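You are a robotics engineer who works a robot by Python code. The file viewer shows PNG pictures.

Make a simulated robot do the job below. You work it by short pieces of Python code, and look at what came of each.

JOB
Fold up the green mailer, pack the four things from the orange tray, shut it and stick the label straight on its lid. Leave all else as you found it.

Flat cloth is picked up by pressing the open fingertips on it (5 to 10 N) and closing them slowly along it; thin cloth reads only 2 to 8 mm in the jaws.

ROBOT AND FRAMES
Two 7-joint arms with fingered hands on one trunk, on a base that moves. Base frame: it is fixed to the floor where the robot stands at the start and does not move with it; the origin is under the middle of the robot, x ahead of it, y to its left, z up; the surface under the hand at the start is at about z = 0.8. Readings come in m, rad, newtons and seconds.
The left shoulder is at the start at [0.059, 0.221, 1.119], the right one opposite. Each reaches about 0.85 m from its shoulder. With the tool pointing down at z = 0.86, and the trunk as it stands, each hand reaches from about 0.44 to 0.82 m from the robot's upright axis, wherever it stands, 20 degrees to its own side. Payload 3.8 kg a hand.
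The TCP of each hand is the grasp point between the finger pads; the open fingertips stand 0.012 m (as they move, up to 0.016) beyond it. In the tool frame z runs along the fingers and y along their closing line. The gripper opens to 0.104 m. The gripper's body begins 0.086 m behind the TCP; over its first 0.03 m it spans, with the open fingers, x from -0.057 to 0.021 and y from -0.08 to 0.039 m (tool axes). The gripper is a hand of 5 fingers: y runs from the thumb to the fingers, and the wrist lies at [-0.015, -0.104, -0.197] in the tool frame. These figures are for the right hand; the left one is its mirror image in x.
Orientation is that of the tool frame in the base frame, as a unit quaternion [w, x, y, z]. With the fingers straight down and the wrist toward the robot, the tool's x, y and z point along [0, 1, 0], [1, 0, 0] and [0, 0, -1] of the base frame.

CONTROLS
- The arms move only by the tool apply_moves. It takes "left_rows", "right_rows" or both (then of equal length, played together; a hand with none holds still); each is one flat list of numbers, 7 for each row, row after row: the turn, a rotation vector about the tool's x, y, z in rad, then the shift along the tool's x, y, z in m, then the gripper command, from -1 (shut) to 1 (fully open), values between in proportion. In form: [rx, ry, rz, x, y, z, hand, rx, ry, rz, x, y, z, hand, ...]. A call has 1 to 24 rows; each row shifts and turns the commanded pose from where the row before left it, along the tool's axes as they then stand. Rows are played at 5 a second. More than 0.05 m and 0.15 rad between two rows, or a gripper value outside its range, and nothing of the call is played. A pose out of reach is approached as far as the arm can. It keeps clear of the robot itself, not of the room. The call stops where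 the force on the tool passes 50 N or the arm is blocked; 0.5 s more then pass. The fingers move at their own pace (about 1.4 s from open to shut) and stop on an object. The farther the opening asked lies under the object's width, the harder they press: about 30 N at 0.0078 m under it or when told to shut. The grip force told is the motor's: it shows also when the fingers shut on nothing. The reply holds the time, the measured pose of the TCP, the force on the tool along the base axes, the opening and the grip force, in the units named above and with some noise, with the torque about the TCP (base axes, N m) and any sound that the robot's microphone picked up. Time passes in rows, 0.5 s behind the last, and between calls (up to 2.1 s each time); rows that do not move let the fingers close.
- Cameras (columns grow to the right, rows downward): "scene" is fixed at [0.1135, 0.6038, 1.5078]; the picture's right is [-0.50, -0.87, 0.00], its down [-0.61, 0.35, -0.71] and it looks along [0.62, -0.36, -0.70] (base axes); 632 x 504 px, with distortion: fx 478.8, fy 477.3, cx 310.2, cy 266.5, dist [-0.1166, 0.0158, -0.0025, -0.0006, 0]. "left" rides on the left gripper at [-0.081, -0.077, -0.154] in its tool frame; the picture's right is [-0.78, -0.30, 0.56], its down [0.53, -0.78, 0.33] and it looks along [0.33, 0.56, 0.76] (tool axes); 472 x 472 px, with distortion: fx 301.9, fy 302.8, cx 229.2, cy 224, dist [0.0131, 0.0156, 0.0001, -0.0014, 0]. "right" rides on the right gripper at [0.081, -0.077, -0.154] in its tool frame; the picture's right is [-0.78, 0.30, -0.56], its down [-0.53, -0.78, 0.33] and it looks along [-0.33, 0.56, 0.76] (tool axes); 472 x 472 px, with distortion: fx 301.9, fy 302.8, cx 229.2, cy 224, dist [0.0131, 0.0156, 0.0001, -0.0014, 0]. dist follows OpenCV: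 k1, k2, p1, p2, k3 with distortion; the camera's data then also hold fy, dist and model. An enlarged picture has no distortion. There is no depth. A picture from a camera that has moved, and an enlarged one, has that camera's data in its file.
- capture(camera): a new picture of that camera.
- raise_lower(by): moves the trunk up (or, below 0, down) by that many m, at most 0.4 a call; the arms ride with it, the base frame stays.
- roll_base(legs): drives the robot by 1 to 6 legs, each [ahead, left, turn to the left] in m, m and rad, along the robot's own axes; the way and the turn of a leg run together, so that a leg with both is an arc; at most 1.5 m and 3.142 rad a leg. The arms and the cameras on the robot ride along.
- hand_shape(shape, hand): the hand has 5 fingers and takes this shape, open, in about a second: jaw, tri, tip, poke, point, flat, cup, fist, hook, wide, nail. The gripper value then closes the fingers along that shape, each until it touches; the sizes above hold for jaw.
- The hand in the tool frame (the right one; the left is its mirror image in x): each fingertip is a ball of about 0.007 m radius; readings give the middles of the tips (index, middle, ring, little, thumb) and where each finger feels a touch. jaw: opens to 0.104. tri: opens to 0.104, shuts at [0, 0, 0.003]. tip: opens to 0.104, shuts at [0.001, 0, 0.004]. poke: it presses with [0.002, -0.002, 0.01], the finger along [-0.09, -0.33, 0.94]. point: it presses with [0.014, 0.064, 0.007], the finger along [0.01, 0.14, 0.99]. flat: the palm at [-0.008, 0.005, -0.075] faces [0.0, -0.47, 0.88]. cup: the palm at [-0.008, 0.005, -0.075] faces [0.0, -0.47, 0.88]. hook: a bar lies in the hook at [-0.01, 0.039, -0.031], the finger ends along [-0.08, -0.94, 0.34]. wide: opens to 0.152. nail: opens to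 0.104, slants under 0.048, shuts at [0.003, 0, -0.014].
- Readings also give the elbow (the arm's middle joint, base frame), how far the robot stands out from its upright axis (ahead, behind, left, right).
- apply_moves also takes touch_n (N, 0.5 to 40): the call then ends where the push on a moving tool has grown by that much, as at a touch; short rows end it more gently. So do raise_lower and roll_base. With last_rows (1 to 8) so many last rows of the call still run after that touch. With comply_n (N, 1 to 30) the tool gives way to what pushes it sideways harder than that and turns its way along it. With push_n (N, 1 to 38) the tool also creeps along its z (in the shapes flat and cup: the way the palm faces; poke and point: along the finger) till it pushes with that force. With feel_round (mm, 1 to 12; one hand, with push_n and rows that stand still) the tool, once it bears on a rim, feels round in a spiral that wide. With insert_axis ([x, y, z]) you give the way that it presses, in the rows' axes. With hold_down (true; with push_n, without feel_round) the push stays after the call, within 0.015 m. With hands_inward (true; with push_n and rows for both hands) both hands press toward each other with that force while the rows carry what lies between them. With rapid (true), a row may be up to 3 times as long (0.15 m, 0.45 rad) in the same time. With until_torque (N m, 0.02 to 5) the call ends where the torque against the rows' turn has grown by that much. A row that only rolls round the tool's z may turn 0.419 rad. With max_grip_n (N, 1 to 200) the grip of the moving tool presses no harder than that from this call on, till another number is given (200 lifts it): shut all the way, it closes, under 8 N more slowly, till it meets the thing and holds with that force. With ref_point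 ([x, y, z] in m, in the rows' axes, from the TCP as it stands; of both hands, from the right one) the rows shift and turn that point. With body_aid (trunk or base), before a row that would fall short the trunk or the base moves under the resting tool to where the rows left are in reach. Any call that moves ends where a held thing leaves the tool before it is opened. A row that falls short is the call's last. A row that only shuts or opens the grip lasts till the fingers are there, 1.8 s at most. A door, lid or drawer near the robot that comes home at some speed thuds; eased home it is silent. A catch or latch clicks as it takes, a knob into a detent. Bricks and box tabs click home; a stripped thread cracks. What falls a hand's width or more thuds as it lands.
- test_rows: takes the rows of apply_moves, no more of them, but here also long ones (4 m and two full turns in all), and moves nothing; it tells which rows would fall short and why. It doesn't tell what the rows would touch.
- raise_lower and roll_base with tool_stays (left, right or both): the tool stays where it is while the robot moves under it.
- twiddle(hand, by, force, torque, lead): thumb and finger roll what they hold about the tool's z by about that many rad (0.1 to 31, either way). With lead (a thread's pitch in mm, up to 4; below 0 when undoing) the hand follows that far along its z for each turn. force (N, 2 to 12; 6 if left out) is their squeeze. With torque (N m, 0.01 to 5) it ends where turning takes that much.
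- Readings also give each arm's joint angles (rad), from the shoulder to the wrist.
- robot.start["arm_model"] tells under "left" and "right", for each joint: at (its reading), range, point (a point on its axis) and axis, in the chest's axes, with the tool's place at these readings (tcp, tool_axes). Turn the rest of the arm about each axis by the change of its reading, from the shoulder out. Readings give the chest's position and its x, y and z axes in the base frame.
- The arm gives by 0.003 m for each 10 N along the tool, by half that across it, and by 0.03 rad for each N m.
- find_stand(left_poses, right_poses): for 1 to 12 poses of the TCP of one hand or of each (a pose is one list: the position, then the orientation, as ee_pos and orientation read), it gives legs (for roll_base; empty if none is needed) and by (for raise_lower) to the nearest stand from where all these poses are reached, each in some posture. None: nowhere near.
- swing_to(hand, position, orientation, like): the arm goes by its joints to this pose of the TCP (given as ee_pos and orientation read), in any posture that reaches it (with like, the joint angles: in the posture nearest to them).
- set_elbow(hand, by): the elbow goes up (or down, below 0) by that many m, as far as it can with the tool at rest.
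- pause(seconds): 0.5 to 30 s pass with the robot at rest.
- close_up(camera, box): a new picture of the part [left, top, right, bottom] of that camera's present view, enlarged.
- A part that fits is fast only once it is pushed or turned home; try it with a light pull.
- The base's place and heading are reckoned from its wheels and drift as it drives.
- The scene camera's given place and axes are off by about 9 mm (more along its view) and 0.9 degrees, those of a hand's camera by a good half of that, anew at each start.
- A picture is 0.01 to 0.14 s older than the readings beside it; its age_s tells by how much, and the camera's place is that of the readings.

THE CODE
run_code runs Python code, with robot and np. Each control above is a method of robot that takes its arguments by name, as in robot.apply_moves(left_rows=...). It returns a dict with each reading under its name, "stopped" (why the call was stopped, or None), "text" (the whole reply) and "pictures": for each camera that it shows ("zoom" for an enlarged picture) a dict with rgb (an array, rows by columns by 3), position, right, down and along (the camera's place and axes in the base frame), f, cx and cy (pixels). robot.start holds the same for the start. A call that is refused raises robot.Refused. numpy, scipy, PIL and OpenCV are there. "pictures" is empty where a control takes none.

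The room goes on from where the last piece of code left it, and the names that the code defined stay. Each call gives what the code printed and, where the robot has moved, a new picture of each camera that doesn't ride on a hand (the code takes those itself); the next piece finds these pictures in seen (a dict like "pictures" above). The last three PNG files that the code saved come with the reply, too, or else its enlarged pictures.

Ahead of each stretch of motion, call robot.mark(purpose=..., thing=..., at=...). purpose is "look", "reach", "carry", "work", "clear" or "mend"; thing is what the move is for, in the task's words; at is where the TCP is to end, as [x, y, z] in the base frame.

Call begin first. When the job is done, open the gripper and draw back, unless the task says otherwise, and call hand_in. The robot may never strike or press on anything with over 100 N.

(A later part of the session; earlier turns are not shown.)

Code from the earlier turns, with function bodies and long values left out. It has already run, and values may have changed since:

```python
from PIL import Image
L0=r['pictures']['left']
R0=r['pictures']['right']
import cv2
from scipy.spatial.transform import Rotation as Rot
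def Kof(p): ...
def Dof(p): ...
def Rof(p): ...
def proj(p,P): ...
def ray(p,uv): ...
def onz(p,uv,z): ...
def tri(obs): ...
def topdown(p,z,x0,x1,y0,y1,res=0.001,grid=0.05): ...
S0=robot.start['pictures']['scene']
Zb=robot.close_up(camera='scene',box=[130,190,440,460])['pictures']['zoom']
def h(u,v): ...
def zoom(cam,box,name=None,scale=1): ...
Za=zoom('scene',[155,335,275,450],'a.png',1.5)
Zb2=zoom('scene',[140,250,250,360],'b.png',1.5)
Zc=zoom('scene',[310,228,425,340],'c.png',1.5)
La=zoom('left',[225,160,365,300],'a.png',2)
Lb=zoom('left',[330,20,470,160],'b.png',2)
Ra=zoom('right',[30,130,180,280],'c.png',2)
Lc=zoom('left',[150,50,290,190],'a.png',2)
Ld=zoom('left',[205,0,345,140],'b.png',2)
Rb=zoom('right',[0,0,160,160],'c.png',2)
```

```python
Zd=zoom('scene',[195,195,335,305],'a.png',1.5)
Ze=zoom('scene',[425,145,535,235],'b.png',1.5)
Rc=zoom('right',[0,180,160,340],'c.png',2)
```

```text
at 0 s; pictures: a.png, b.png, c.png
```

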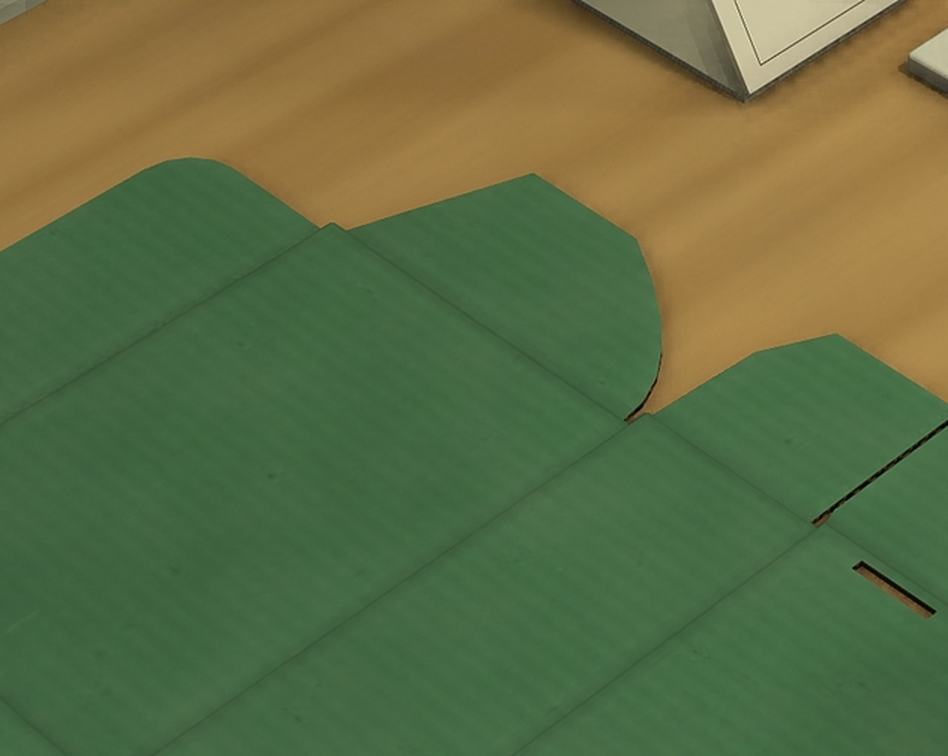

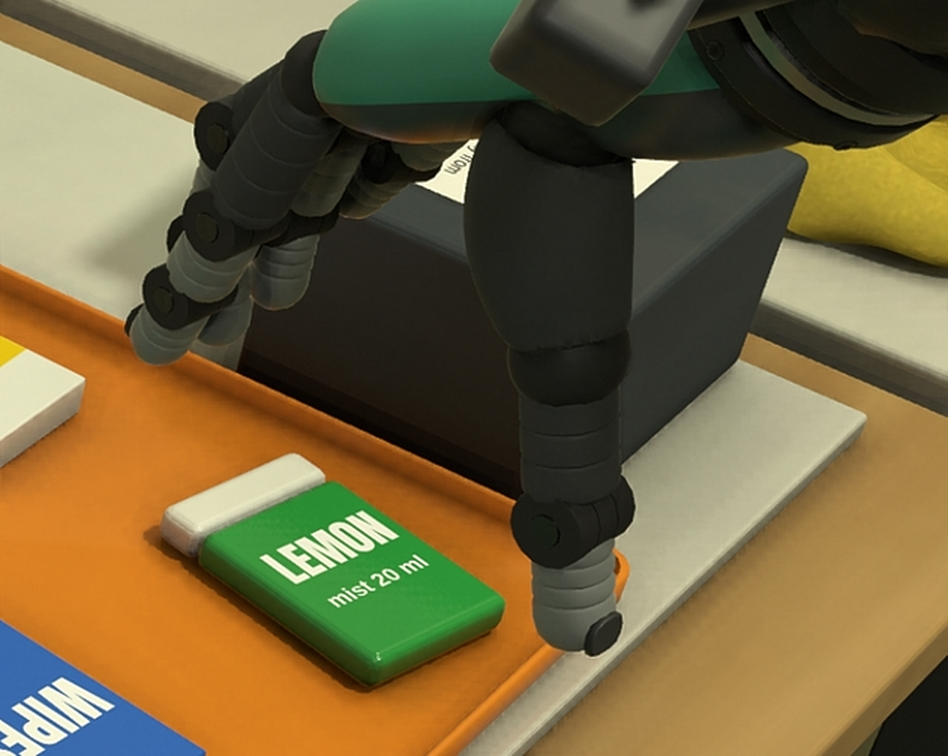

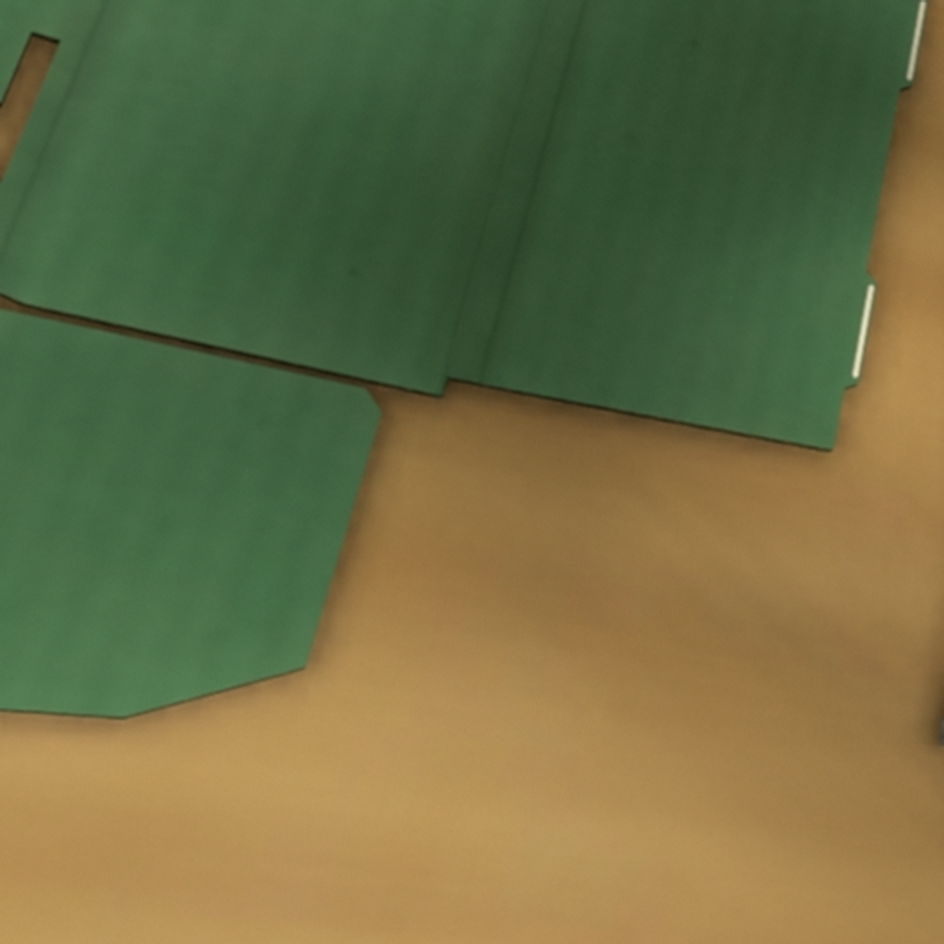

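```python
def quatR(q): return Rot.from_quat([q[1],q[2],q[3],q[0]]).as_matrix()
def tipsW(r,side):
    R=quatR(r[side+'_orientation']); return np.array(r[side+'_ee_pos'])+np.array(r[side+'_fingertips'])@R.T
st=robot.start
def mark_pts(p,P,scale,name,rad=0.007):
    im=np.array(Image.fromarray(p['rgb']).resize((int(p['rgb'].shape[1]*scale),int(p['rgb'].shape[0]*scale)),Image.LANCZOS))
    uv=(proj(p,P)+.5)*scale-.5
    for (u,v),X in zip(uv,P):
        d=(np.array(X)-p['position'])@p['along']
        cv2.circle(im,(int(round(u)),int(round(v))),max(2,int(rad/d*p['f']*scale)),(255,0,0),1)
    Image.fromarray(im).save(name); return uv
Le=zoom('left',[130,170,360,400]); print(mark_pts(Le,tipsW(st,'left'),2,'a.png'))
Re=zoom('right',[110,170,340,400]); print(mark_pts(Re,tipsW(st,'right'),2,'b.png'))
print(mark_pts(Ze,tipsW(st,'right'),1.5,'c.png'))
```

```text
[[336.89663107 147.53320338]
 [268.49768366 190.00964284]
 [193.02316269 228.38615873]
 [ 53.65143583 259.36120466]
 [548.42886951 853.79354517]]
[[554.31383787 156.91756994]
 [618.57086687 205.46075044]
 [700.00265641 250.23698722]
 [831.2718177  269.34858945]
 [337.72408254 878.25850897]]
[[ 86.83352813 356.26629839]
 [138.93571167 338.80575708]
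 [203.04715701 302.8816529 ]
 [278.07397658 215.73833448]
 [495.45163457 642.54943123]]
at 0 s; pictures: a.png, b.png, c.png
```

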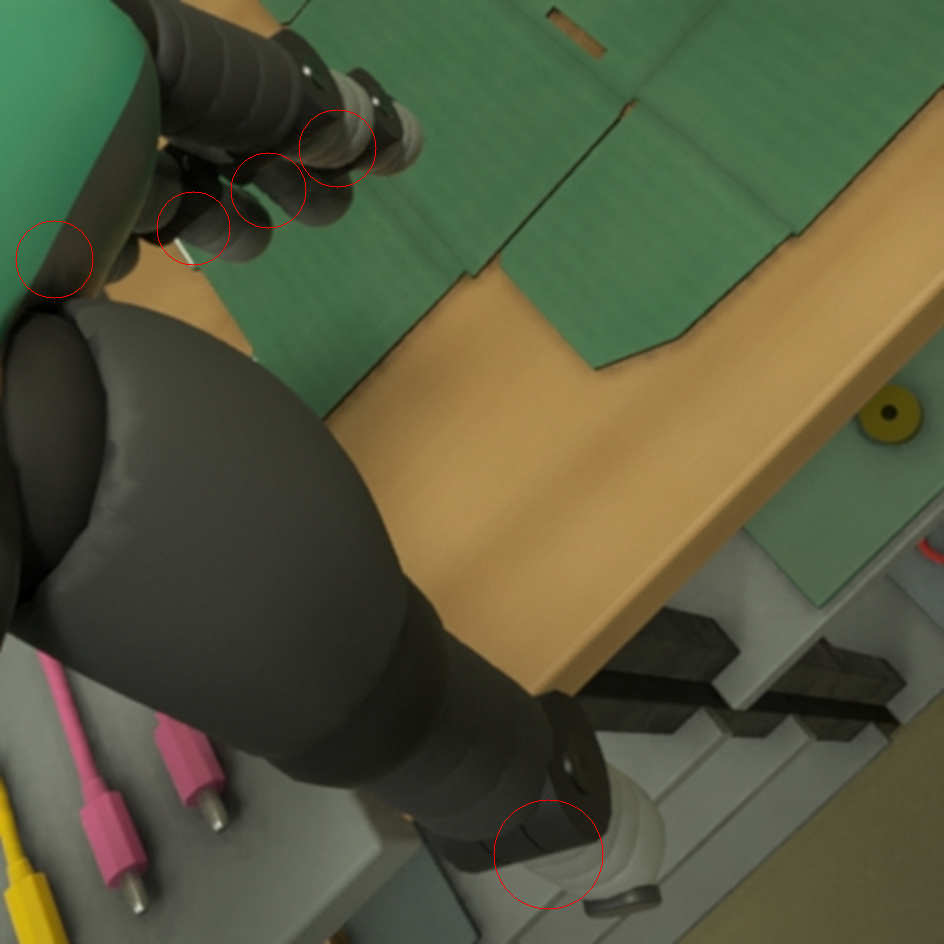

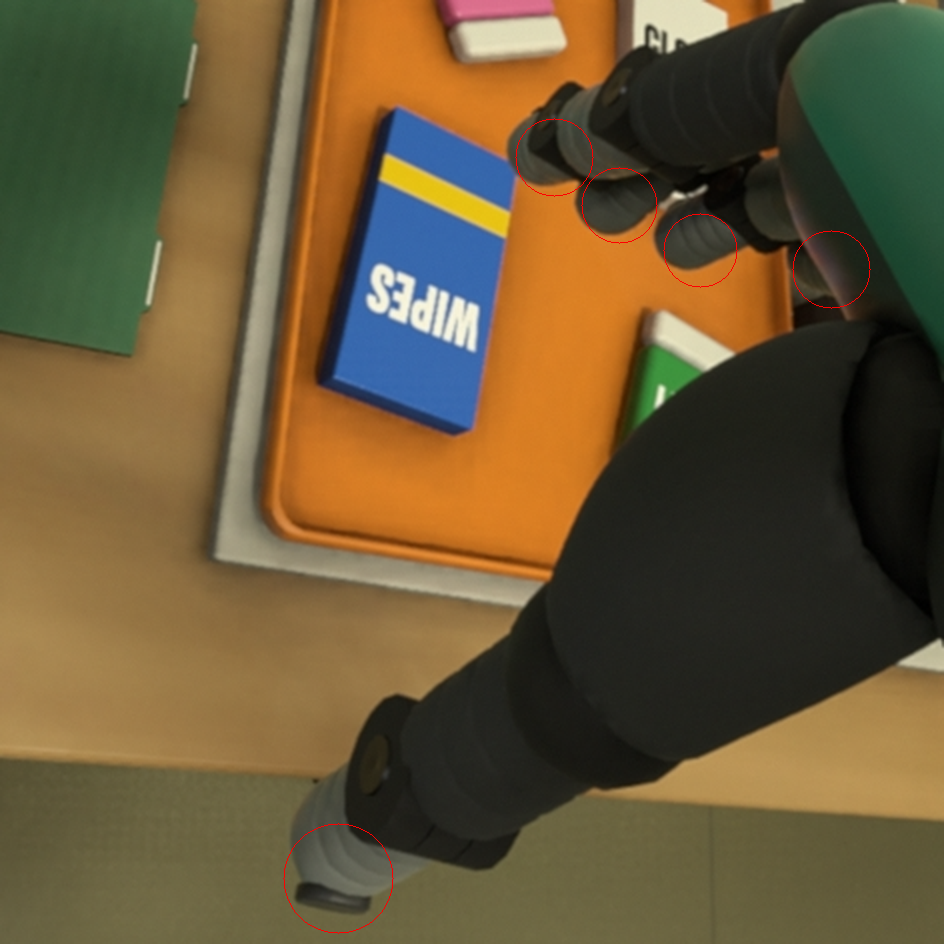

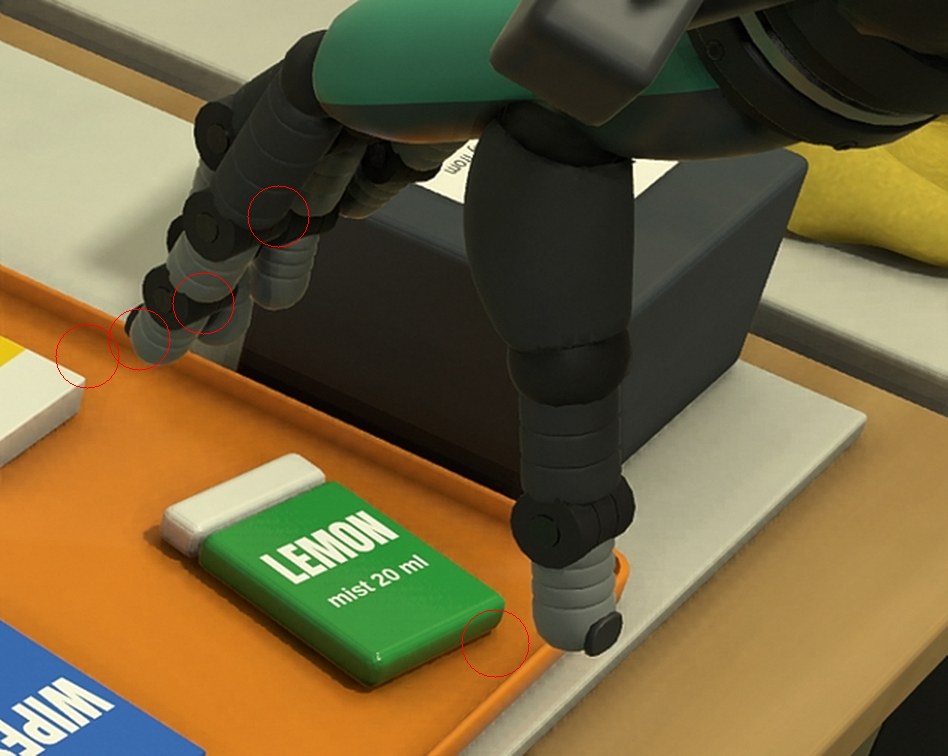

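```python
from scipy.optimize import least_squares
def px(u,v,s): return np.array([(u+.5)/s-.5,(v+.5)/s-.5])
OBS=[]
def add(cam,p,s,d):
    for k,(u,v) in d.items(): OBS.append((cam,p,px(u,v,s),k))
add('S',Za,1.5,dict(LIf=(145,355),LIn=(464,697),LOf=(371,159),LOn=(727,500),sLf_fi=(650,24),sLf_fo=(638,33),sLf_ni=(719,83),sLn_fi=(833,181),sLn_fo=(820,190),eFL1=(768,492),eFL2=(905,620),eBL2=(281,28),eBL1=(386,125)))
add('S',Zb2,1.5,dict(wL1=(160,326),wL2=(261,420),lidFL=(290,160),lidBL=(578,407),bwTL=(560,427),eBL3=(443,524),eBL2=(394,604),eBL1=(508,712),sLf_fi=(792,601),sLf_ni=(868,664)))
add('S',Zc,1.5,dict(RIf=(459,64),RIn=(797,263),ROf=(288,170),ROn=(666,407),eBR3=(65,121),eBR2=(143,103),eBR1=(255,175),eFR1=(665,432),eFR2=(802,520),eFR3=(788,595),fwTR=(712,694),sRf_fo=(167,330),sRf_fi=(158,336),sRf_no=(242,380),sRn_fo=(362,461),sRn_fi=(353,468),sRn_no=(443,516)))
add('S',Zd,1.5,dict(lidFR=(333,222),wR1=(534,173),wR2=(637,239),lidBR=(624,420),bwTR=(648,412),eBR3=(757,351),eBR2=(836,333),card=(745,96)))
add('L',La,2,dict(sLn_fi=(270,74),sLn_fo=(256,92),sLn_ni=(358,147),LOn=(139,517),eFL1=(185,503),eFL2=(337,668),eFL3=(473,617),fwTL=(671,449)))
add('L',Lb,2,dict(sRf_fo=(39,55),sRf_fi=(24,71),sRf_no=(147,83),sRn_fo=(337,132),sRn_fi=(320,151),sRn_no=(475,167)))
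add('L',Lc,2,dict(lidFL=(181,314),wL1=(86,516),wL2=(153,586),lidBL=(396,487),bwTL=(378,513),eBL3=(280,656),eBL2=(243,746),eBL1=(328,838),sLf_fi=(581,651),sLf_fo=(569,665),sLf_ni=(651,707),sLn_fi=(774,811),sLn_fo=(761,827),sLn_ni=(863,883)))
add('L',Ld,2,dict(lidFR=(262,61),lidBR=(572,144),bwTR=(597,120),sRf_fo=(876,195),sRf_fi=(862,212)))
add('R',Ra,2,dict(ROf=(469,96),ROn=(288,735),RIf=(803,251),RIn=(702,792),eBR1=(430,58),eFR1=(222,750)))
add('R',Rb,2,dict(lidFR=(461,60),wR1=(688,269),wR2=(646,400),lidBR=(298,434),bwTR=(333,462),eBR3=(528,567),eBR2=(624,653),eBR1=(576,813),ROf=(612,851),sRf_fi=(164,767),sRf_fo=(190,775),sRf_no=(139,895)))
add('R',Rc,2,dict(sRn_fi=(32,33),sRn_fo=(60,39),ROn=(443,394),RIn=(832,448),eFR1=(382,410),eFR2=(305,667),eFR3=(124,716)))
# tips
NOM=np.array([[0.006,0.059,0.003],[-0.011,0.059,0.004],[-0.028,0.06,0],[-0.043,0.057,-0.019],[0,-0.06,0.002]])
def nomtips(r,side):
    n=NOM.copy()
    if side=='left': n[:,0]*=-1
    n=0.5*(n+np.array(r[side+'_fingertips']))
    return np.array(r[side+'_ee_pos'])+n@quatR(r[side+'_orientation']).T
TL=nomtips(st,'left');TR=nomtips(st,'right')
FIX=[('L',Le,px(388,137,2),TL[0]),('L',Le,px(317,190,2),TL[1]),('L',Le,px(237,227,2),TL[2]),('L',Le,px(615,843,2),TL[4]),
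     ('R',Re,px(544,148,2),TR[0]),('R',Re,px(612,197,2),TR[1]),('R',Re,px(690,233,2),TR[2]),('R',Re,px(343,847,2),TR[4]),
     ('S',Ze,px(161,333,1.5),TR[0]),('S',Ze,px(220,313,1.5),TR[1]),('S',Ze,px(279,278,1.5),TR[2]),('S',Ze,px(572,615,1.5),TR[4])]
def corr(p,c):
    # c: rotvec (camera axes), shift (camera axes)
    q=dict(p);R=Rof(p)
    U,_,Vt=np.linalg.svd(R);R=U@Vt
    R2=Rot.from_rotvec(c[:3]).as_matrix().T@R
    q['right'],q['down'],q['along']=R2
    q['position']=np.array(p['position'])+np.array(c[3:])@R
    return q
names=sorted({o[3] for o in OBS}); cnt={n:len({o[0] for o in OBS if o[3]==n}) for n in names}
names=[n for n in names if cnt[n]>1]
X0=np.array([[onz(o[1],o[2],0.803)[0] for o in OBS if o[3]==n][0] for n in names])
ci={'S':0,'L':1,'R':2}
slots=[i for i,n in enumerate(names) if n[0]=='s']
def res(x,zfix=None):
    C=x[:18].reshape(3,6);X=x[19:].reshape(-1,3);z0=x[18];out=[]
    for cam,p,uv,n in OBS:
        if n in names: out+=list((proj(corr(p,C[ci[cam]]),X[names.index(n)])[0]-uv)/0.8)
    for cam,p,uv,P in FIX:
        d=(P-p['position'])@p['along']; out+=list((proj(corr(p,C[ci[cam]]),P)[0]-uv)/(0.0015/d*p['f']))
    out+=list(C[0,:3]/0.012)+list(C[0,3:]/0.008)+list(C[1,:3]/0.007)+list(C[1,3:]/0.004)+list(C[2,:3]/0.007)+list(C[2,3:]/0.004)
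    out+=list((X[slots,2]-z0)/0.0002)
    if zfix: out.append((z0-zfix)/0.0003)
    return np.array(out)
x0=np.r_[np.zeros(18),0.803,X0.ravel()]
sol=least_squares(res,x0,loss='soft_l1',x_scale=0.01)
CAL=sol.x[:18].reshape(3,6);print(np.round(CAL,4),sol.x[18],sol.cost)
PT={n:sol.x[19:].reshape(-1,3)[i] for i,n in enumerate(names)}
v=(PT['sLf_fi']-PT['sRf_fi'])+(PT['sLn_fi']-PT['sRn_fi']);v[2]=0;v/=np.linalg.norm(v);u=np.array([v[1],-v[0],0])
print('angle',np.degrees(np.arctan2(u[1],u[0])))
c0=(PT['sLf_fi']+PT['sRf_fi']+PT['sLn_fi']+PT['sRn_fi'])/4
for n in names: d=PT[n]-c0; print(n,np.round(PT[n],4),np.round([d@u*1000,d@v*1000,d[2]*1000],1))
print(np.round(res(sol.x)[-50:],1))
```

```text
[[ 0.0002 -0.007  -0.0057 -0.0126  0.008  -0.0084]
 [ 0.0009 -0.0033  0.0043 -0.0071  0.001  -0.0021]
 [-0.007  -0.0027  0.0148  0.0013  0.0002 -0.0078]] 0.8015196299878755 21.16264644643505
angle 16.6508950953373
LOn [0.4851 0.5136 0.8003] [-90.3 191.5  -1.2]
RIf [0.7556 0.1111 0.8009] [  53.6 -271.6   -0.7]
RIn [0.6241 0.0723 0.8007] [ -83.6 -271.1   -0.9]
ROf [0.7396 0.1891 0.8009] [  60.6 -192.3   -0.6]
ROn [0.5947 0.1456 0.8005] [ -90.7 -192.5   -1. ]
bwTL [0.7221 0.503  0.8023] [133.8 113.4   0.7]
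bwTR [0.7883 0.2857 0.8008] [ 134.9 -113.7   -0.7]
eBL1 [0.6381 0.5496 0.8007] [ 66.6 182.2  -0.8]
eBL2 [0.6864 0.5644 0.8007] [117.1 182.5  -0.8]
eBL3 [0.7044 0.5439 0.8024] [128.6 157.7   0.8]
eBR1 [0.7424 0.1999 0.8014] [  66.4 -182.7   -0.2]
eBR2 [0.7904 0.2142 0.8018] [ 116.4 -182.8    0.3]
eBR3 [0.7944 0.2417 0.8028] [ 128.2 -157.6    1.3]
eFL1 [0.482  0.5035 0.8001] [-96.2 182.7  -1.4]
eFL2 [0.4336 0.4886 0.8007] [-146.7  182.4   -0.9]
eFR1 [0.5859 0.1532 0.8021] [ -97.  -182.6    0.6]
eFR2 [0.5381 0.1389 0.8015] [-146.9 -182.7   -0. ]
eFR3 [0.519  0.1591 0.7997] [-159.4 -157.8   -1.8]
lidBL [0.7274 0.4958 0.8012] [136.7 105.   -0.4]
lidBR [0.7884 0.2941 0.8012] [ 137.4 -105.7   -0.3]
lidFL [0.8656 0.5372 0.8006] [281.  105.1  -0.9]
lidFR [0.9254 0.3349 0.8012] [ 280.3 -105.8   -0.3]
sLf_fi [0.6333 0.4702 0.8015] [ 39.3 107.4  -0. ]
sLf_fo [0.632  0.4744 0.8015] [ 39.3 111.8  -0. ]
sLf_ni [0.6043 0.4611 0.8015] [  8.9 107.1  -0. ]
sLn_fi [0.558  0.4477 0.8016] [-39.3 107.5   0. ]
sLn_fo [0.5568 0.452  0.8015] [-39.3 112.   -0. ]
sRf_fi [0.6949 0.2642 0.8016] [  39.3 -107.5    0. ]
sRf_fo [0.6963 0.2601 0.8015] [ 3.940e+01 -1.119e+02 -1.000e-01]
sRf_no [0.6667 0.2513 0.8015] [   8.6 -111.8   -0. ]
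sRn_fi [0.6196 0.2418 0.8015] [ -39.3 -107.4   -0. ]
sRn_fo [0.621  0.2377 0.8015] [-3.920e+01 -1.118e+02 -1.000e-01]
sRn_no [0.5914 0.229  0.8015] [ -70.  -111.6   -0. ]
wL1 [0.818  0.5912 0.8006] [250.9 170.5  -1. ]
wL2 [0.7684 0.5762 0.8002] [199.1 170.3  -1.3]
wR1 [0.9142 0.2638 0.8024] [ 249.3 -170.8    0.9]
wR2 [0.8651 0.2491 0.8019] [ 198.  -170.8    0.3]
[-0.2 -0.2 -0.  -0.4  0.1  0.1 -0.1 -0.3 -0.1  0.   0.2  0.4 -0.4  0.5
  0.  -0.2  0.4  0.2  0.1  0.8  0.1  0.  -0.6 -0.5 -1.6  1.  -1.1  0.1
 -0.5  0.6 -1.8  0.3 -0.5 -1.  -0.4  2.1  0.3  0.1 -1.9 -0.  -0.1  0.1
  0.2 -0.1  0.3 -0.2 -0.1  0.  -0.2  0.1]
at 0 s; pictures: none, as the robot has not moved
```

```python
ang=np.arctan2(u[1],u[0])
BO=c0-0.0153*u; BO[2]=0
BR=Rot.from_rotvec([0,0,ang]).as_matrix()   # work frame -> world
print(BO,np.degrees(ang))
def camB(p,cam):
    # calibrated camera expressed in work frame
    q=corr(p,CAL[ci[cam]])
    O,R=(BO,BR) if cam=='S' else (OO,OR)
    q['position']=(q['position']-O)@R
    for k in('right','down','along'): q[k]=q[k]@R
    return q
OO,OR=BO.copy(),BR.copy()   # work frame -> odometry frame
Sb=camB(Zb,'S');S0b=camB(S0,'S');L0b=camB(L0,'L');R0b=camB(R0,'R')
Image.fromarray(topdown(Sb,0.8015,-0.22,0.40,-0.32,0.34,0.0006)).save('a.png')
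Image.fromarray(topdown(S0b,0.80,-0.3,0.6,-0.8,0.55,0.0012,0.1)).save('b.png')
Image.fromarray(topdown(L0b,0.8015,-0.22,0.40,-0.32,0.34,0.0006)).save('c.png')
def B(cam,p,uv,s,z=0.8015): return np.round(onz(camB(p,cam),px(*uv,s),z)[0]*1000,1)
print('base corner FL',B('L',La,(405,228),2),B('L',La,(392,236),2),'fwTL',B('L',La,(671,449),2))
print('base corner FR',B('L',Lb,(587,190),2),B('L',Lb,(597,172),2))
print('base corner BL',B('L',Lc,(519,632),2),'BR',B('R',Rb,(232,699),2),B('R',Rb,(242,714),2))
print('strip',B('R',Ra,(293,716),2),B('R',Ra,(331,723),2),B('R',Ra,(467,111),2),B('R',Ra,(491,122),2))
print('tab',B('R',Ra,(803,310),2),B('R',Ra,(786,405),2),B('R',Ra,(749,613),2),B('R',Ra,(729,724),2))
print('table edge',B('L',La,(480,944),2,0.8),B('L',La,(944,490),2,0.8),B('R',Re,(0,757),2,0.8),B('R',Re,(944,818),2,0.8))
```

```text
[0.61180813 0.35159758 0.        ] 16.6508950953373
base corner FL [-76.5 113.8 801.5] [-75.5 116.6 801.5] fwTL [-149.6  113.4  801.5]
base corner FR [ -76.5 -112.7  801.5] [ -75.5 -116.2  801.5]
base corner BL [ 75.9 113.3 801.5] BR [  76.8 -113.5  801.5] [  74.1 -116.2  801.5]
strip [ -72.  -192.4  801.5] [ -71.7 -199.   801.5] [  71.5 -192.7  801.5] [  71.  -198.   801.5]
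tab [  52.6 -273.9  801.5] [  26.4 -273.9  801.5] [ -26.5 -274.   801.5] [ -52.5 -273.9  801.5]
table edge [-186.2  196.   800. ] [-187.8   90.7  800. ] [-188.1 -255.4  800. ] [-187.2 -647.9  800. ]
at 0 s; pictures: a.png, b.png, c.png
```

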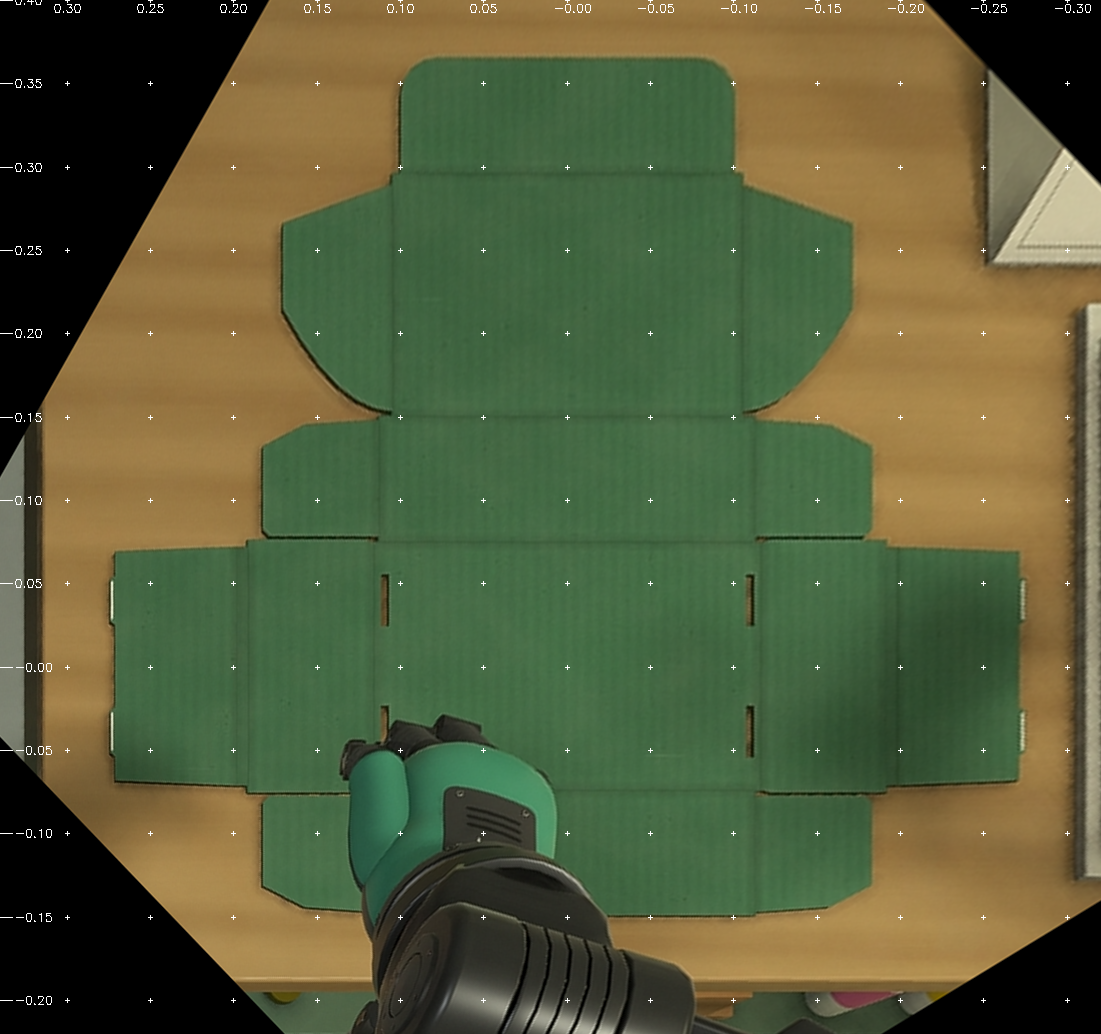

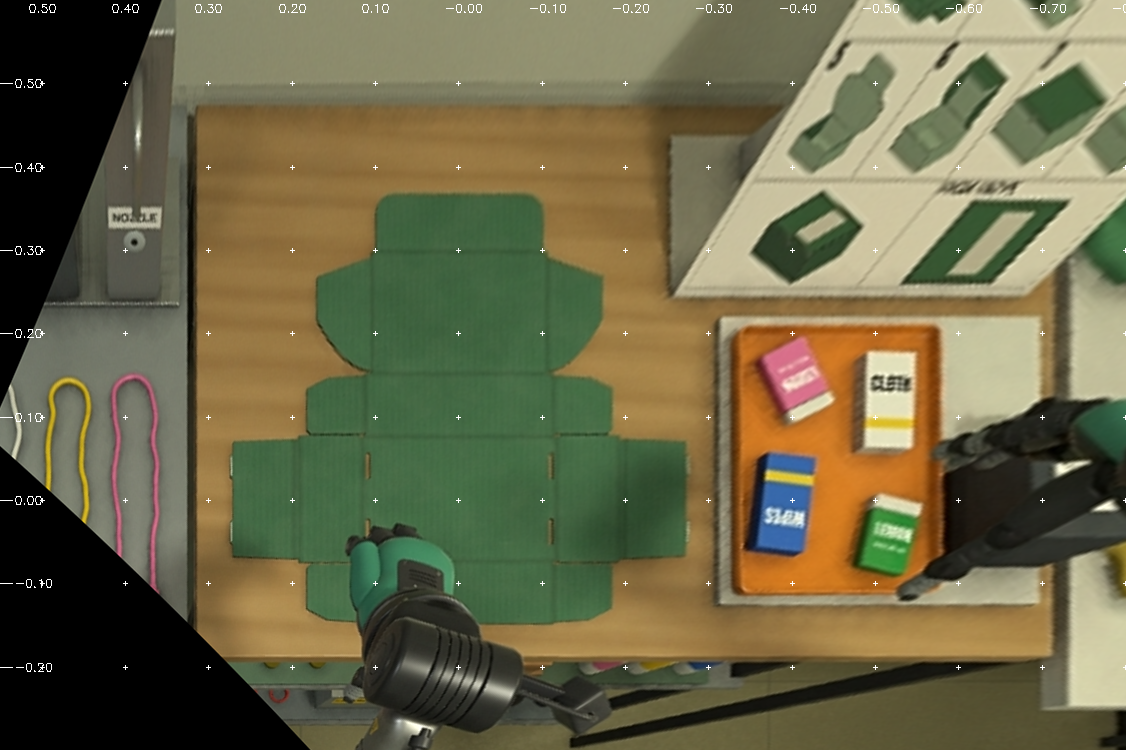

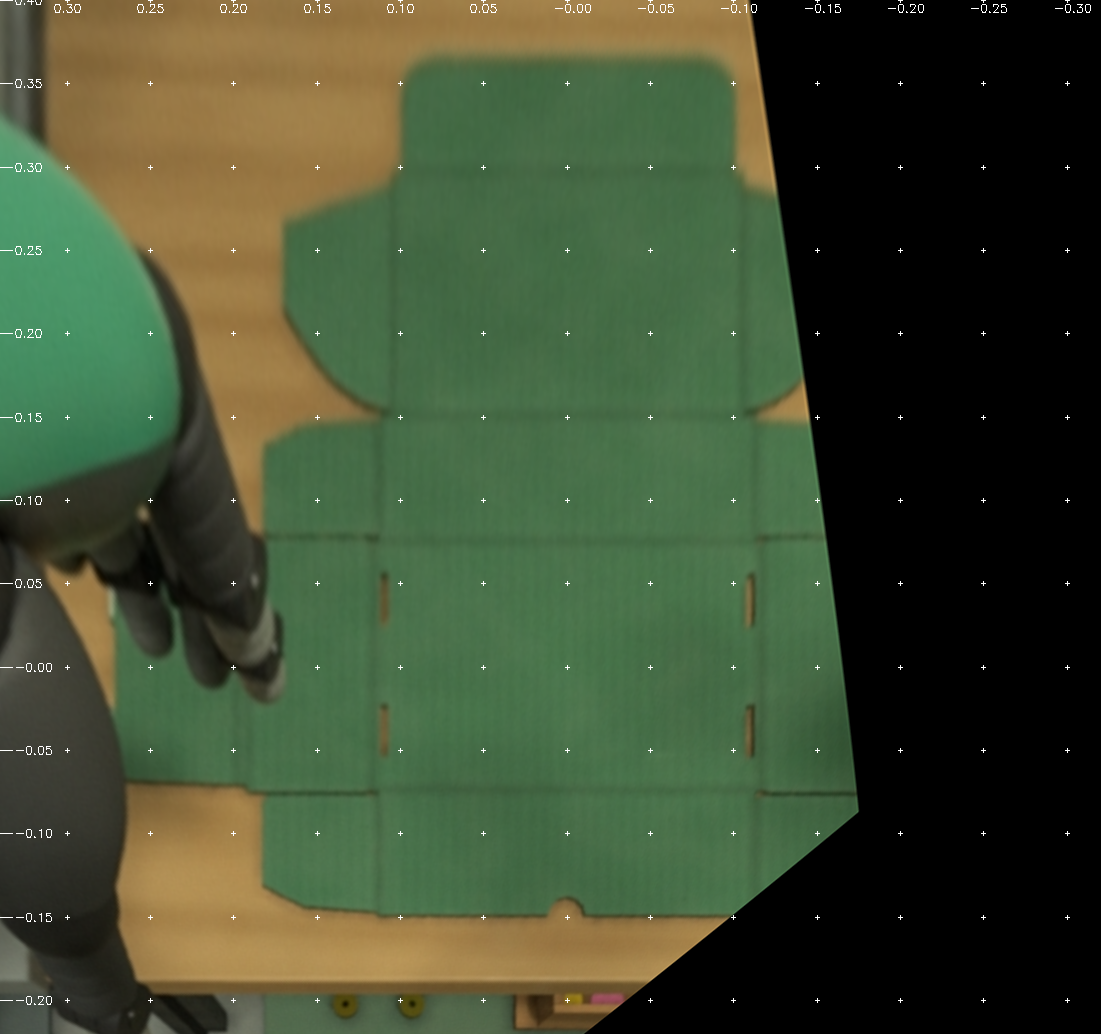

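```python
AM=robot.start['arm_model']
def fk_chest(side,q):
    m=AM[side];R=np.eye(3);t=np.zeros(3);pts=[];axs=[]
    for i in range(7):
        a=np.array(m['axis'][i]);a=a/np.linalg.norm(a);p=np.array(m['point'][i])
        pts.append(R@p+t);axs.append(R@a)
        Ri=Rot.from_rotvec(a*(q[i]-m['at'][i])).as_matrix()
        t=R@(p-Ri@p)+t;R=R@Ri
    T=np.array(m['tool_axes']).T;U_,_,V_=np.linalg.svd(T);T=U_@V_
    return R@np.array(m['tcp'])+t,R@T,np.array(pts),np.array(axs)
R00=np.array([[0,1,0],[1,0,0],[0,0,-1.]])
def ori(yaw=0,pitch=0,roll=0):
    return (Rot.from_euler('z',yaw,degrees=True)*Rot.from_euler('x',roll,degrees=True)*Rot.from_euler('y',-pitch,degrees=True)).as_matrix()@R00
def ik(side,P,R,chest,q0,iters=120):
    cp,cR=chest;Pc=cR.T@(np.array(P)-cp);Rc=cR.T@R
    q=np.array(q0,float);rg=np.array(AM[side]['range']);mid=rg.mean(1);hw=(rg[:,1]-rg[:,0])/2
    for it in range(iters):
        p,Rt,pts,axs=fk_chest(side,q)
        e=np.r_[Pc-p,0.25*Rot.from_matrix(Rc@Rt.T).as_rotvec()]
        J=np.r_[np.cross(axs,p-pts).T,0.25*axs.T]
        Ji=J.T@np.linalg.inv(J@J.T+1e-4*np.eye(6))
        g=-((q-mid)/hw)**7*0.3 if it<iters-15 else np.zeros(7)
        dq=Ji@e+(np.eye(7)-Ji@J)@g
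        n=np.abs(dq).max()
        if n>0.2:dq*=0.2/n
        q=np.clip(q+dq,rg[:,0]+0.02,rg[:,1]-0.02)
        if n<2e-4 : break
    p,Rt,pts,axs=fk_chest(side,q)
    err=np.linalg.norm(Pc-p)+0.25*np.linalg.norm(Rot.from_matrix(Rc@Rt.T).as_rotvec())
    return q,err,pts@cR.T+cp
cR0=np.array(st['chest axes']).T
for d in(0.585,):
    chest=(np.array([-d+0.0176,0,1.126]),cR0)
    for side,P,o in [('left',(0,0.0,0.805),(-70,0,0)),('left',(-0.03,0.0,0.805),(-90,0,0)),('left',(-0.03,0.0,0.805),(-45,0,0)),('right',(-0.14,-0.05,0.82),(0,30,0)),('right',(0.21,-0.15,0.82),(45,30,0)),('right',(0.23,-0.15,0.82),(70,30,0)),('right',(0.02,-0.14,0.92),(90,60,0)),
        ('right',(0.02,-0.14,0.92),(90,60,90)),('right',(0.02,-0.14,0.92),(90,60,-90)),('right',(0,-0.26,0.82),(90,30,0)),('right',(0,-0.26,0.82),(60,30,0)),('right',(-0.05,-0.24,0.82),(0,30,0)),('right',(0,-0.1,0.83),(90,-20,0)),('right',(0.12,-0.51,0.82),(0,0,0)),('right',(0.12,-0.51,0.82),(90,0,0)),('right',(0.12,-0.51,0.82),(-90,0,0))]:
        q0=np.array(AM['left']['at'])
        if side=='right': q0=q0*np.array([1,1,-1,1,-1,-1,-1])
        q,e,pts=ik(side,P,ori(*o),chest,q0)
        print(side,P,o,'err %.3f'%e,np.round(q,2),'elb',np.round(pts[3],2),'wr',np.round(pts[5],2))
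```

```text
left (0, 0.0, 0.805) (-70, 0, 0) err 0.000 [ 1.14  0.35 -0.97  1.28  1.25 -1.16 -0.56] elb [-0.29  0.3   0.97] wr [-0.02  0.1   1.  ]
left (-0.03, 0.0, 0.805) (-90, 0, 0) err 0.000 [ 1.2   0.37 -1.06  1.24  1.5  -1.25 -0.91] elb [-0.28  0.3   0.99] wr [-0.02  0.1   1.  ]
left (-0.03, 0.0, 0.805) (-45, 0, 0) err 0.000 [ 1.    0.43 -0.95  1.62  0.83 -1.16  0.11] elb [-0.31  0.32  0.95] wr [-0.09  0.08  1.  ]
right (-0.14, -0.05, 0.82) (0, 30, 0) err 0.000 [-0.02  0.24 -0.67  2.29 -0.71 -1.09  0.76] elb [-0.56 -0.27  0.83] wr [-0.33 -0.06  0.94]
right (0.21, -0.15, 0.82) (45, 30, 0) err 0.026 [ 1.38  0.22 -1.03  0.25 -0.86  0.75  1.65] elb [-0.25 -0.26  1.03] wr [ 0.06 -0.28  0.94]
right (0.23, -0.15, 0.82) (70, 30, 0) err 0.122 [ 1.43  0.2  -1.    0.16 -0.88  1.11  1.44] elb [-0.25 -0.25  1.04] wr [ 0.07 -0.3   0.95]
right (0.02, -0.14, 0.92) (90, 60, 0) err 0.000 [ 1.28  0.51 -1.12  0.57 -0.27  1.58  1.35] elb [-0.28 -0.34  1.01] wr [ 0.04 -0.36  0.93]
right (0.02, -0.14, 0.92) (90, 60, 90) err 0.000 [ 1.46  0.52 -1.85  0.55  0.29  1.44  2.71] elb [-0.27 -0.34  1.04] wr [ 0.03 -0.36  0.9 ]
right (0.02, -0.14, 0.92) (90, 60, -90) err 0.000 [ 1.21  0.66 -1.1   0.86 -0.39  1.56 -0.18] elb [-0.31 -0.38  1.  ] wr [ 0.01 -0.36  0.93]
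right (0, -0.26, 0.82) (90, 30, 0) err 0.000 [ 1.36  0.63 -1.33  0.48 -0.59  1.61  1.26] elb [-0.29 -0.37  1.03] wr [ 0.02 -0.45  0.94]
right (0, -0.26, 0.82) (60, 30, 0) err 0.000 [ 0.94  1.05 -0.96  1.32 -0.69  0.84  1.66] elb [-0.4  -0.46  1.01] wr [-0.08 -0.43  0.94]
right (-0.05, -0.24, 0.82) (0, 30, 0) err 0.000 [-0.01  0.29 -0.01  2.17  0.07 -0.82  0.23] elb [-0.55 -0.3   0.84] wr [-0.24 -0.25  0.94]
right (0, -0.1, 0.83) (90, -20, 0) err 0.000 [ 1.59  0.44 -1.53  1.13 -1.45  1.31  2.23] elb [-0.25 -0.32  1.08] wr [ 0.02 -0.13  1.05]
right (0.12, -0.51, 0.82) (0, 0, 0) err 0.209 [ 1.51  0.6  -1.13  0.2  -1.57  0.84 -2.98] elb [-0.28 -0.37  1.07] wr [ 0.01 -0.52  1.02]
right (0.12, -0.51, 0.82) (90, 0, 0) err 0.167 [ 1.61  0.56 -0.95  0.05 -1.64  1.64  1.04] elb [-0.27 -0.35  1.1 ] wr [ 0.   -0.54  1.06]
right (0.12, -0.51, 0.82) (-90, 0, 0) err 0.047 [ 1.58  0.36 -1.75  0.15 -2.02  1.25 -1.62] elb [-0.25 -0.3   1.07] wr [ 0.06 -0.4   1.02]
at 0 s; pictures: none, as the robot has not moved
```

```python
def toO(P,R): return OO+OR@np.array(P,float), OR@R
def Rq(R):
    q=Rot.from_matrix(R).as_quat();return [q[3],q[0],q[1],q[2]]
def poseO(P,R):
    p,r=toO(P,R);return [float(a) for a in list(p)+Rq(r)]
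RP=[poseO(P,ori(*o)) for P,o in [((-0.14,-0.05,0.82),(0,30,0)),((0.21,-0.15,0.82),(45,30,0)),((0.02,-0.14,0.92),(90,60,0)),((0,-0.26,0.82),(70,30,0)),((0,-0.1,0.83),(90,-20,0)),((0.12,-0.51,0.82),(0,0,0))]]
LP=[poseO(P,ori(*o)) for P,o in [((0,0,0.805),(-70,0,0)),((0.21,0.15,0.82),(-45,30,0)),((0,0.26,0.82),(-70,30,0)),((0,0.1,0.83),(-90,-20,0))]]
r=robot.find_stand(left_poses=LP,right_poses=RP);print(r['text'])
r=robot.find_stand(left_poses=LP,right_poses=RP[:5]);print(r['text'])
```

```text
legs: [[0.15, 0.15, 0.0], [0.0, 0.0, 0.262]]
by: 0.0
legs: [[0.15, 0.15, 0.0], [0.0, 0.0, 0.262]]
by: 0.0
at 0 s; pictures: scene
```

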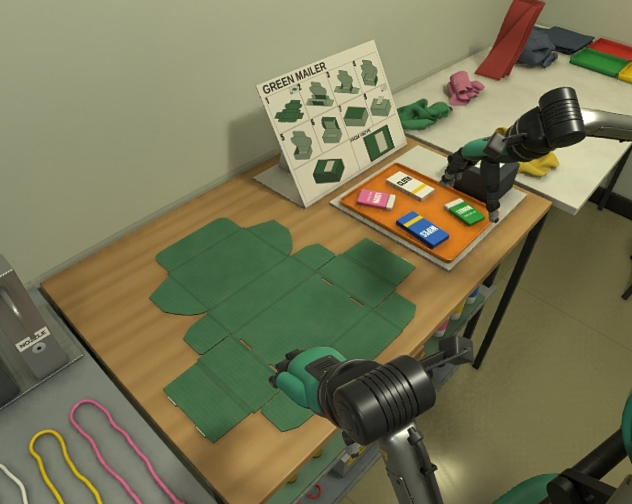

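```python
Zf=zoom('scene',[420,335,632,504],'a.png',1.5)
Zg=zoom('scene',[260,280,540,504],'b.png',1.5)
Lf=zoom('left',[240,120,472,400],'c.png',2)
for z in(0.1,0.25,0.4): print(z,onz(corr(S0,CAL[0]),[(510,485),(545,474),(495,500),(580,480)],z).round(3))
```

```text
0.1 [[ 0.257 -0.142  0.1  ]
 [ 0.223 -0.259  0.1  ]
 [ 0.249 -0.072  0.1  ]
 [ 0.149 -0.337  0.1  ]]
0.25 [[ 0.242 -0.061  0.25 ]
 [ 0.211 -0.165  0.25 ]
 [ 0.234  0.001  0.25 ]
 [ 0.145 -0.235  0.25 ]]
0.4 [[ 0.226  0.02   0.4  ]
 [ 0.199 -0.071  0.4  ]
 [ 0.219  0.075  0.4  ]
 [ 0.141 -0.133  0.4  ]]
at 0 s; pictures: a.png, b.png, c.png
```

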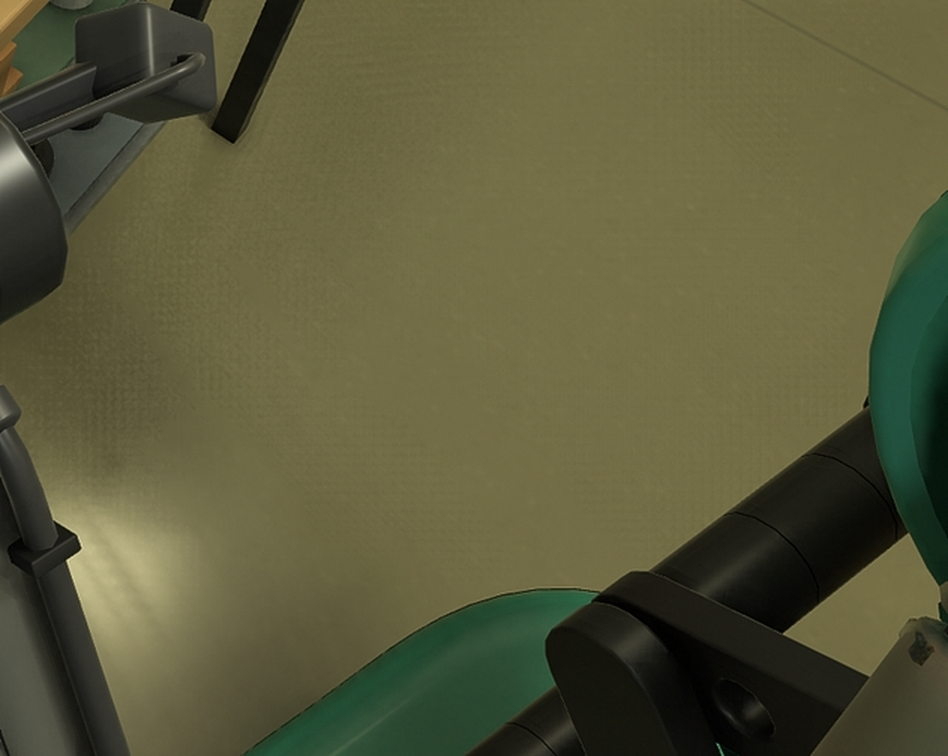

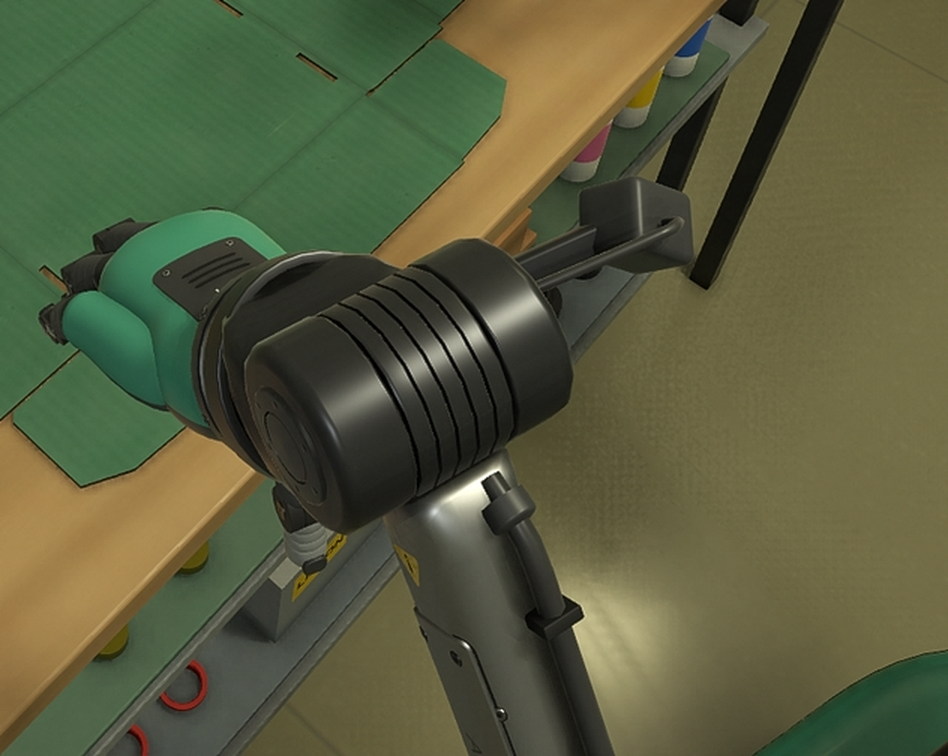

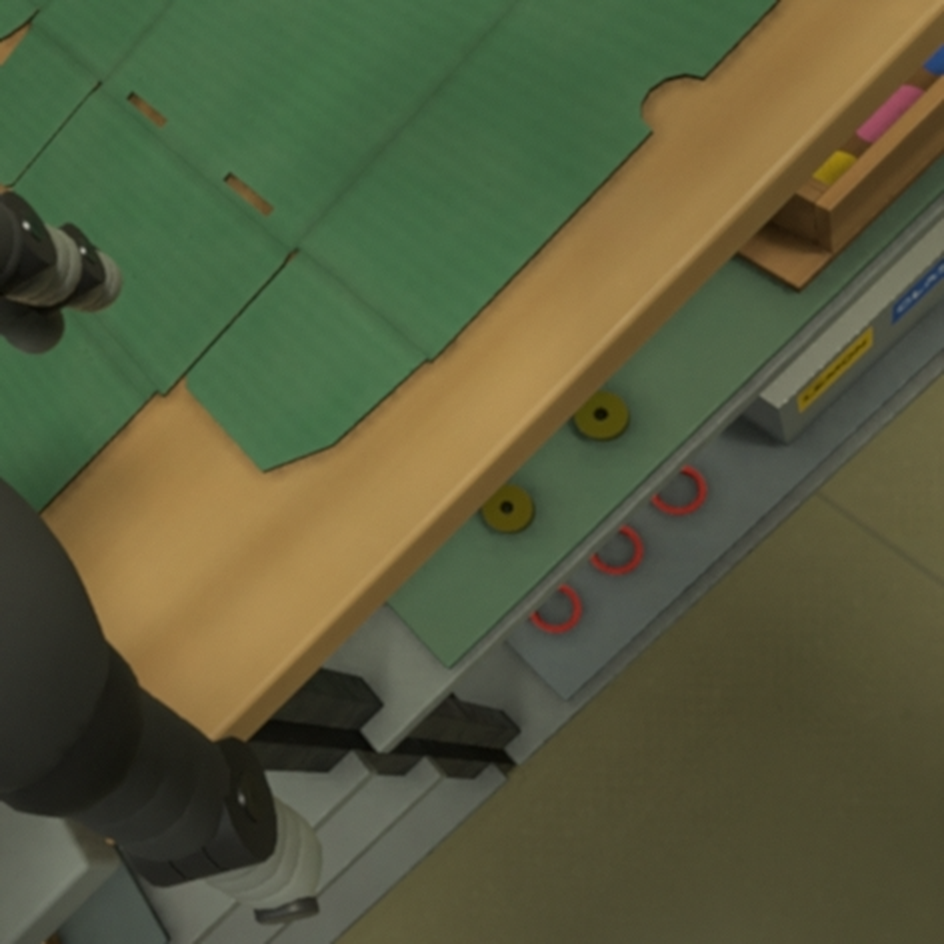

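```python
x,y,hd=st['robot x, y, heading']
tg=BO[:2]-0.53*BR[:2,0]; th=ang-hd
d=np.array([[np.cos(hd),np.sin(hd)],[-np.sin(hd),np.cos(hd)]])@(tg-np.array([x,y]))
V=np.array([[np.sin(th),-(1-np.cos(th))],[1-np.cos(th),np.sin(th)]])/th
al=np.linalg.solve(V,d);print(tg,al,th)
robot.mark(purpose='reach',thing='green mailer',at=[0.63,0.41,1.02])
r=robot.roll_base(legs=[[float(al[0]),float(al[1]),float(th)]]);print(r['text']);cur=r
```

```text
[0.10403186 0.19973163] [0.1301182  0.18412684] 0.288612942817811
time_s: 2.3
left_ee_pos: [0.3021, 0.7338, 0.9729]
left_orientation: [0.0, 0.596, 0.803, 0.0]
left_ft_force: [-0.5, -0.4, -0.5]
left_torque: [-0.01, 0.0, 0.01]
left_gripper_width: 0.1038
left_finger_force: 0.0
left_shape: jaw
left_fingertips: [[-0.0052, 0.0576, 0.0025], [0.0113, 0.06, 0.0035], [0.0273, 0.0606, 0.0003], [0.044, 0.0568, -0.0191], [-0.0002, -0.0586, 0.0021]]
left_joint angles: [-0.099, 0.775, 0.976, 2.262, 1.157, -1.777, -0.009]
left_elbow: [-0.0086, 0.6254, 0.9341]
right_ee_pos: [0.6086, 0.4062, 1.0231]
right_orientation: [0.0, 0.596, 0.803, 0.0]
right_ft_force: [-0.4, -0.9, 0.2]
right_torque: [-0.01, 0.02, -0.01]
right_gripper_width: 0.1035
right_finger_force: 0.0
right_shape: jaw
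right_fingertips: [[0.0056, 0.0582, 0.0019], [-0.0109, 0.0595, 0.0038], [-0.0279, 0.0589, -0.0002], [-0.0424, 0.0567, -0.0192], [0.0002, -0.0588, 0.0024]]
right_joint angles: [1.817, 0.25, -1.37, 1.585, -2.122, 1.614, -1.876]
right_elbow: [0.507, 0.0419, 1.1482]
trunk travel left (down, up): [-0.2, 0.256]
robot x, y, heading: [0.0965, 0.1907, 0.296]
stands out: [0.627, 0.378, 0.52, 0.33]
chest position: [0.1175, 0.1975, 1.1252]
chest axes: [[0.9424, 0.2871, -0.1717], [-0.2913, 0.9566, 0.0004], [0.1644, 0.0496, 0.9851]]
at 2 s; pictures: scene
```

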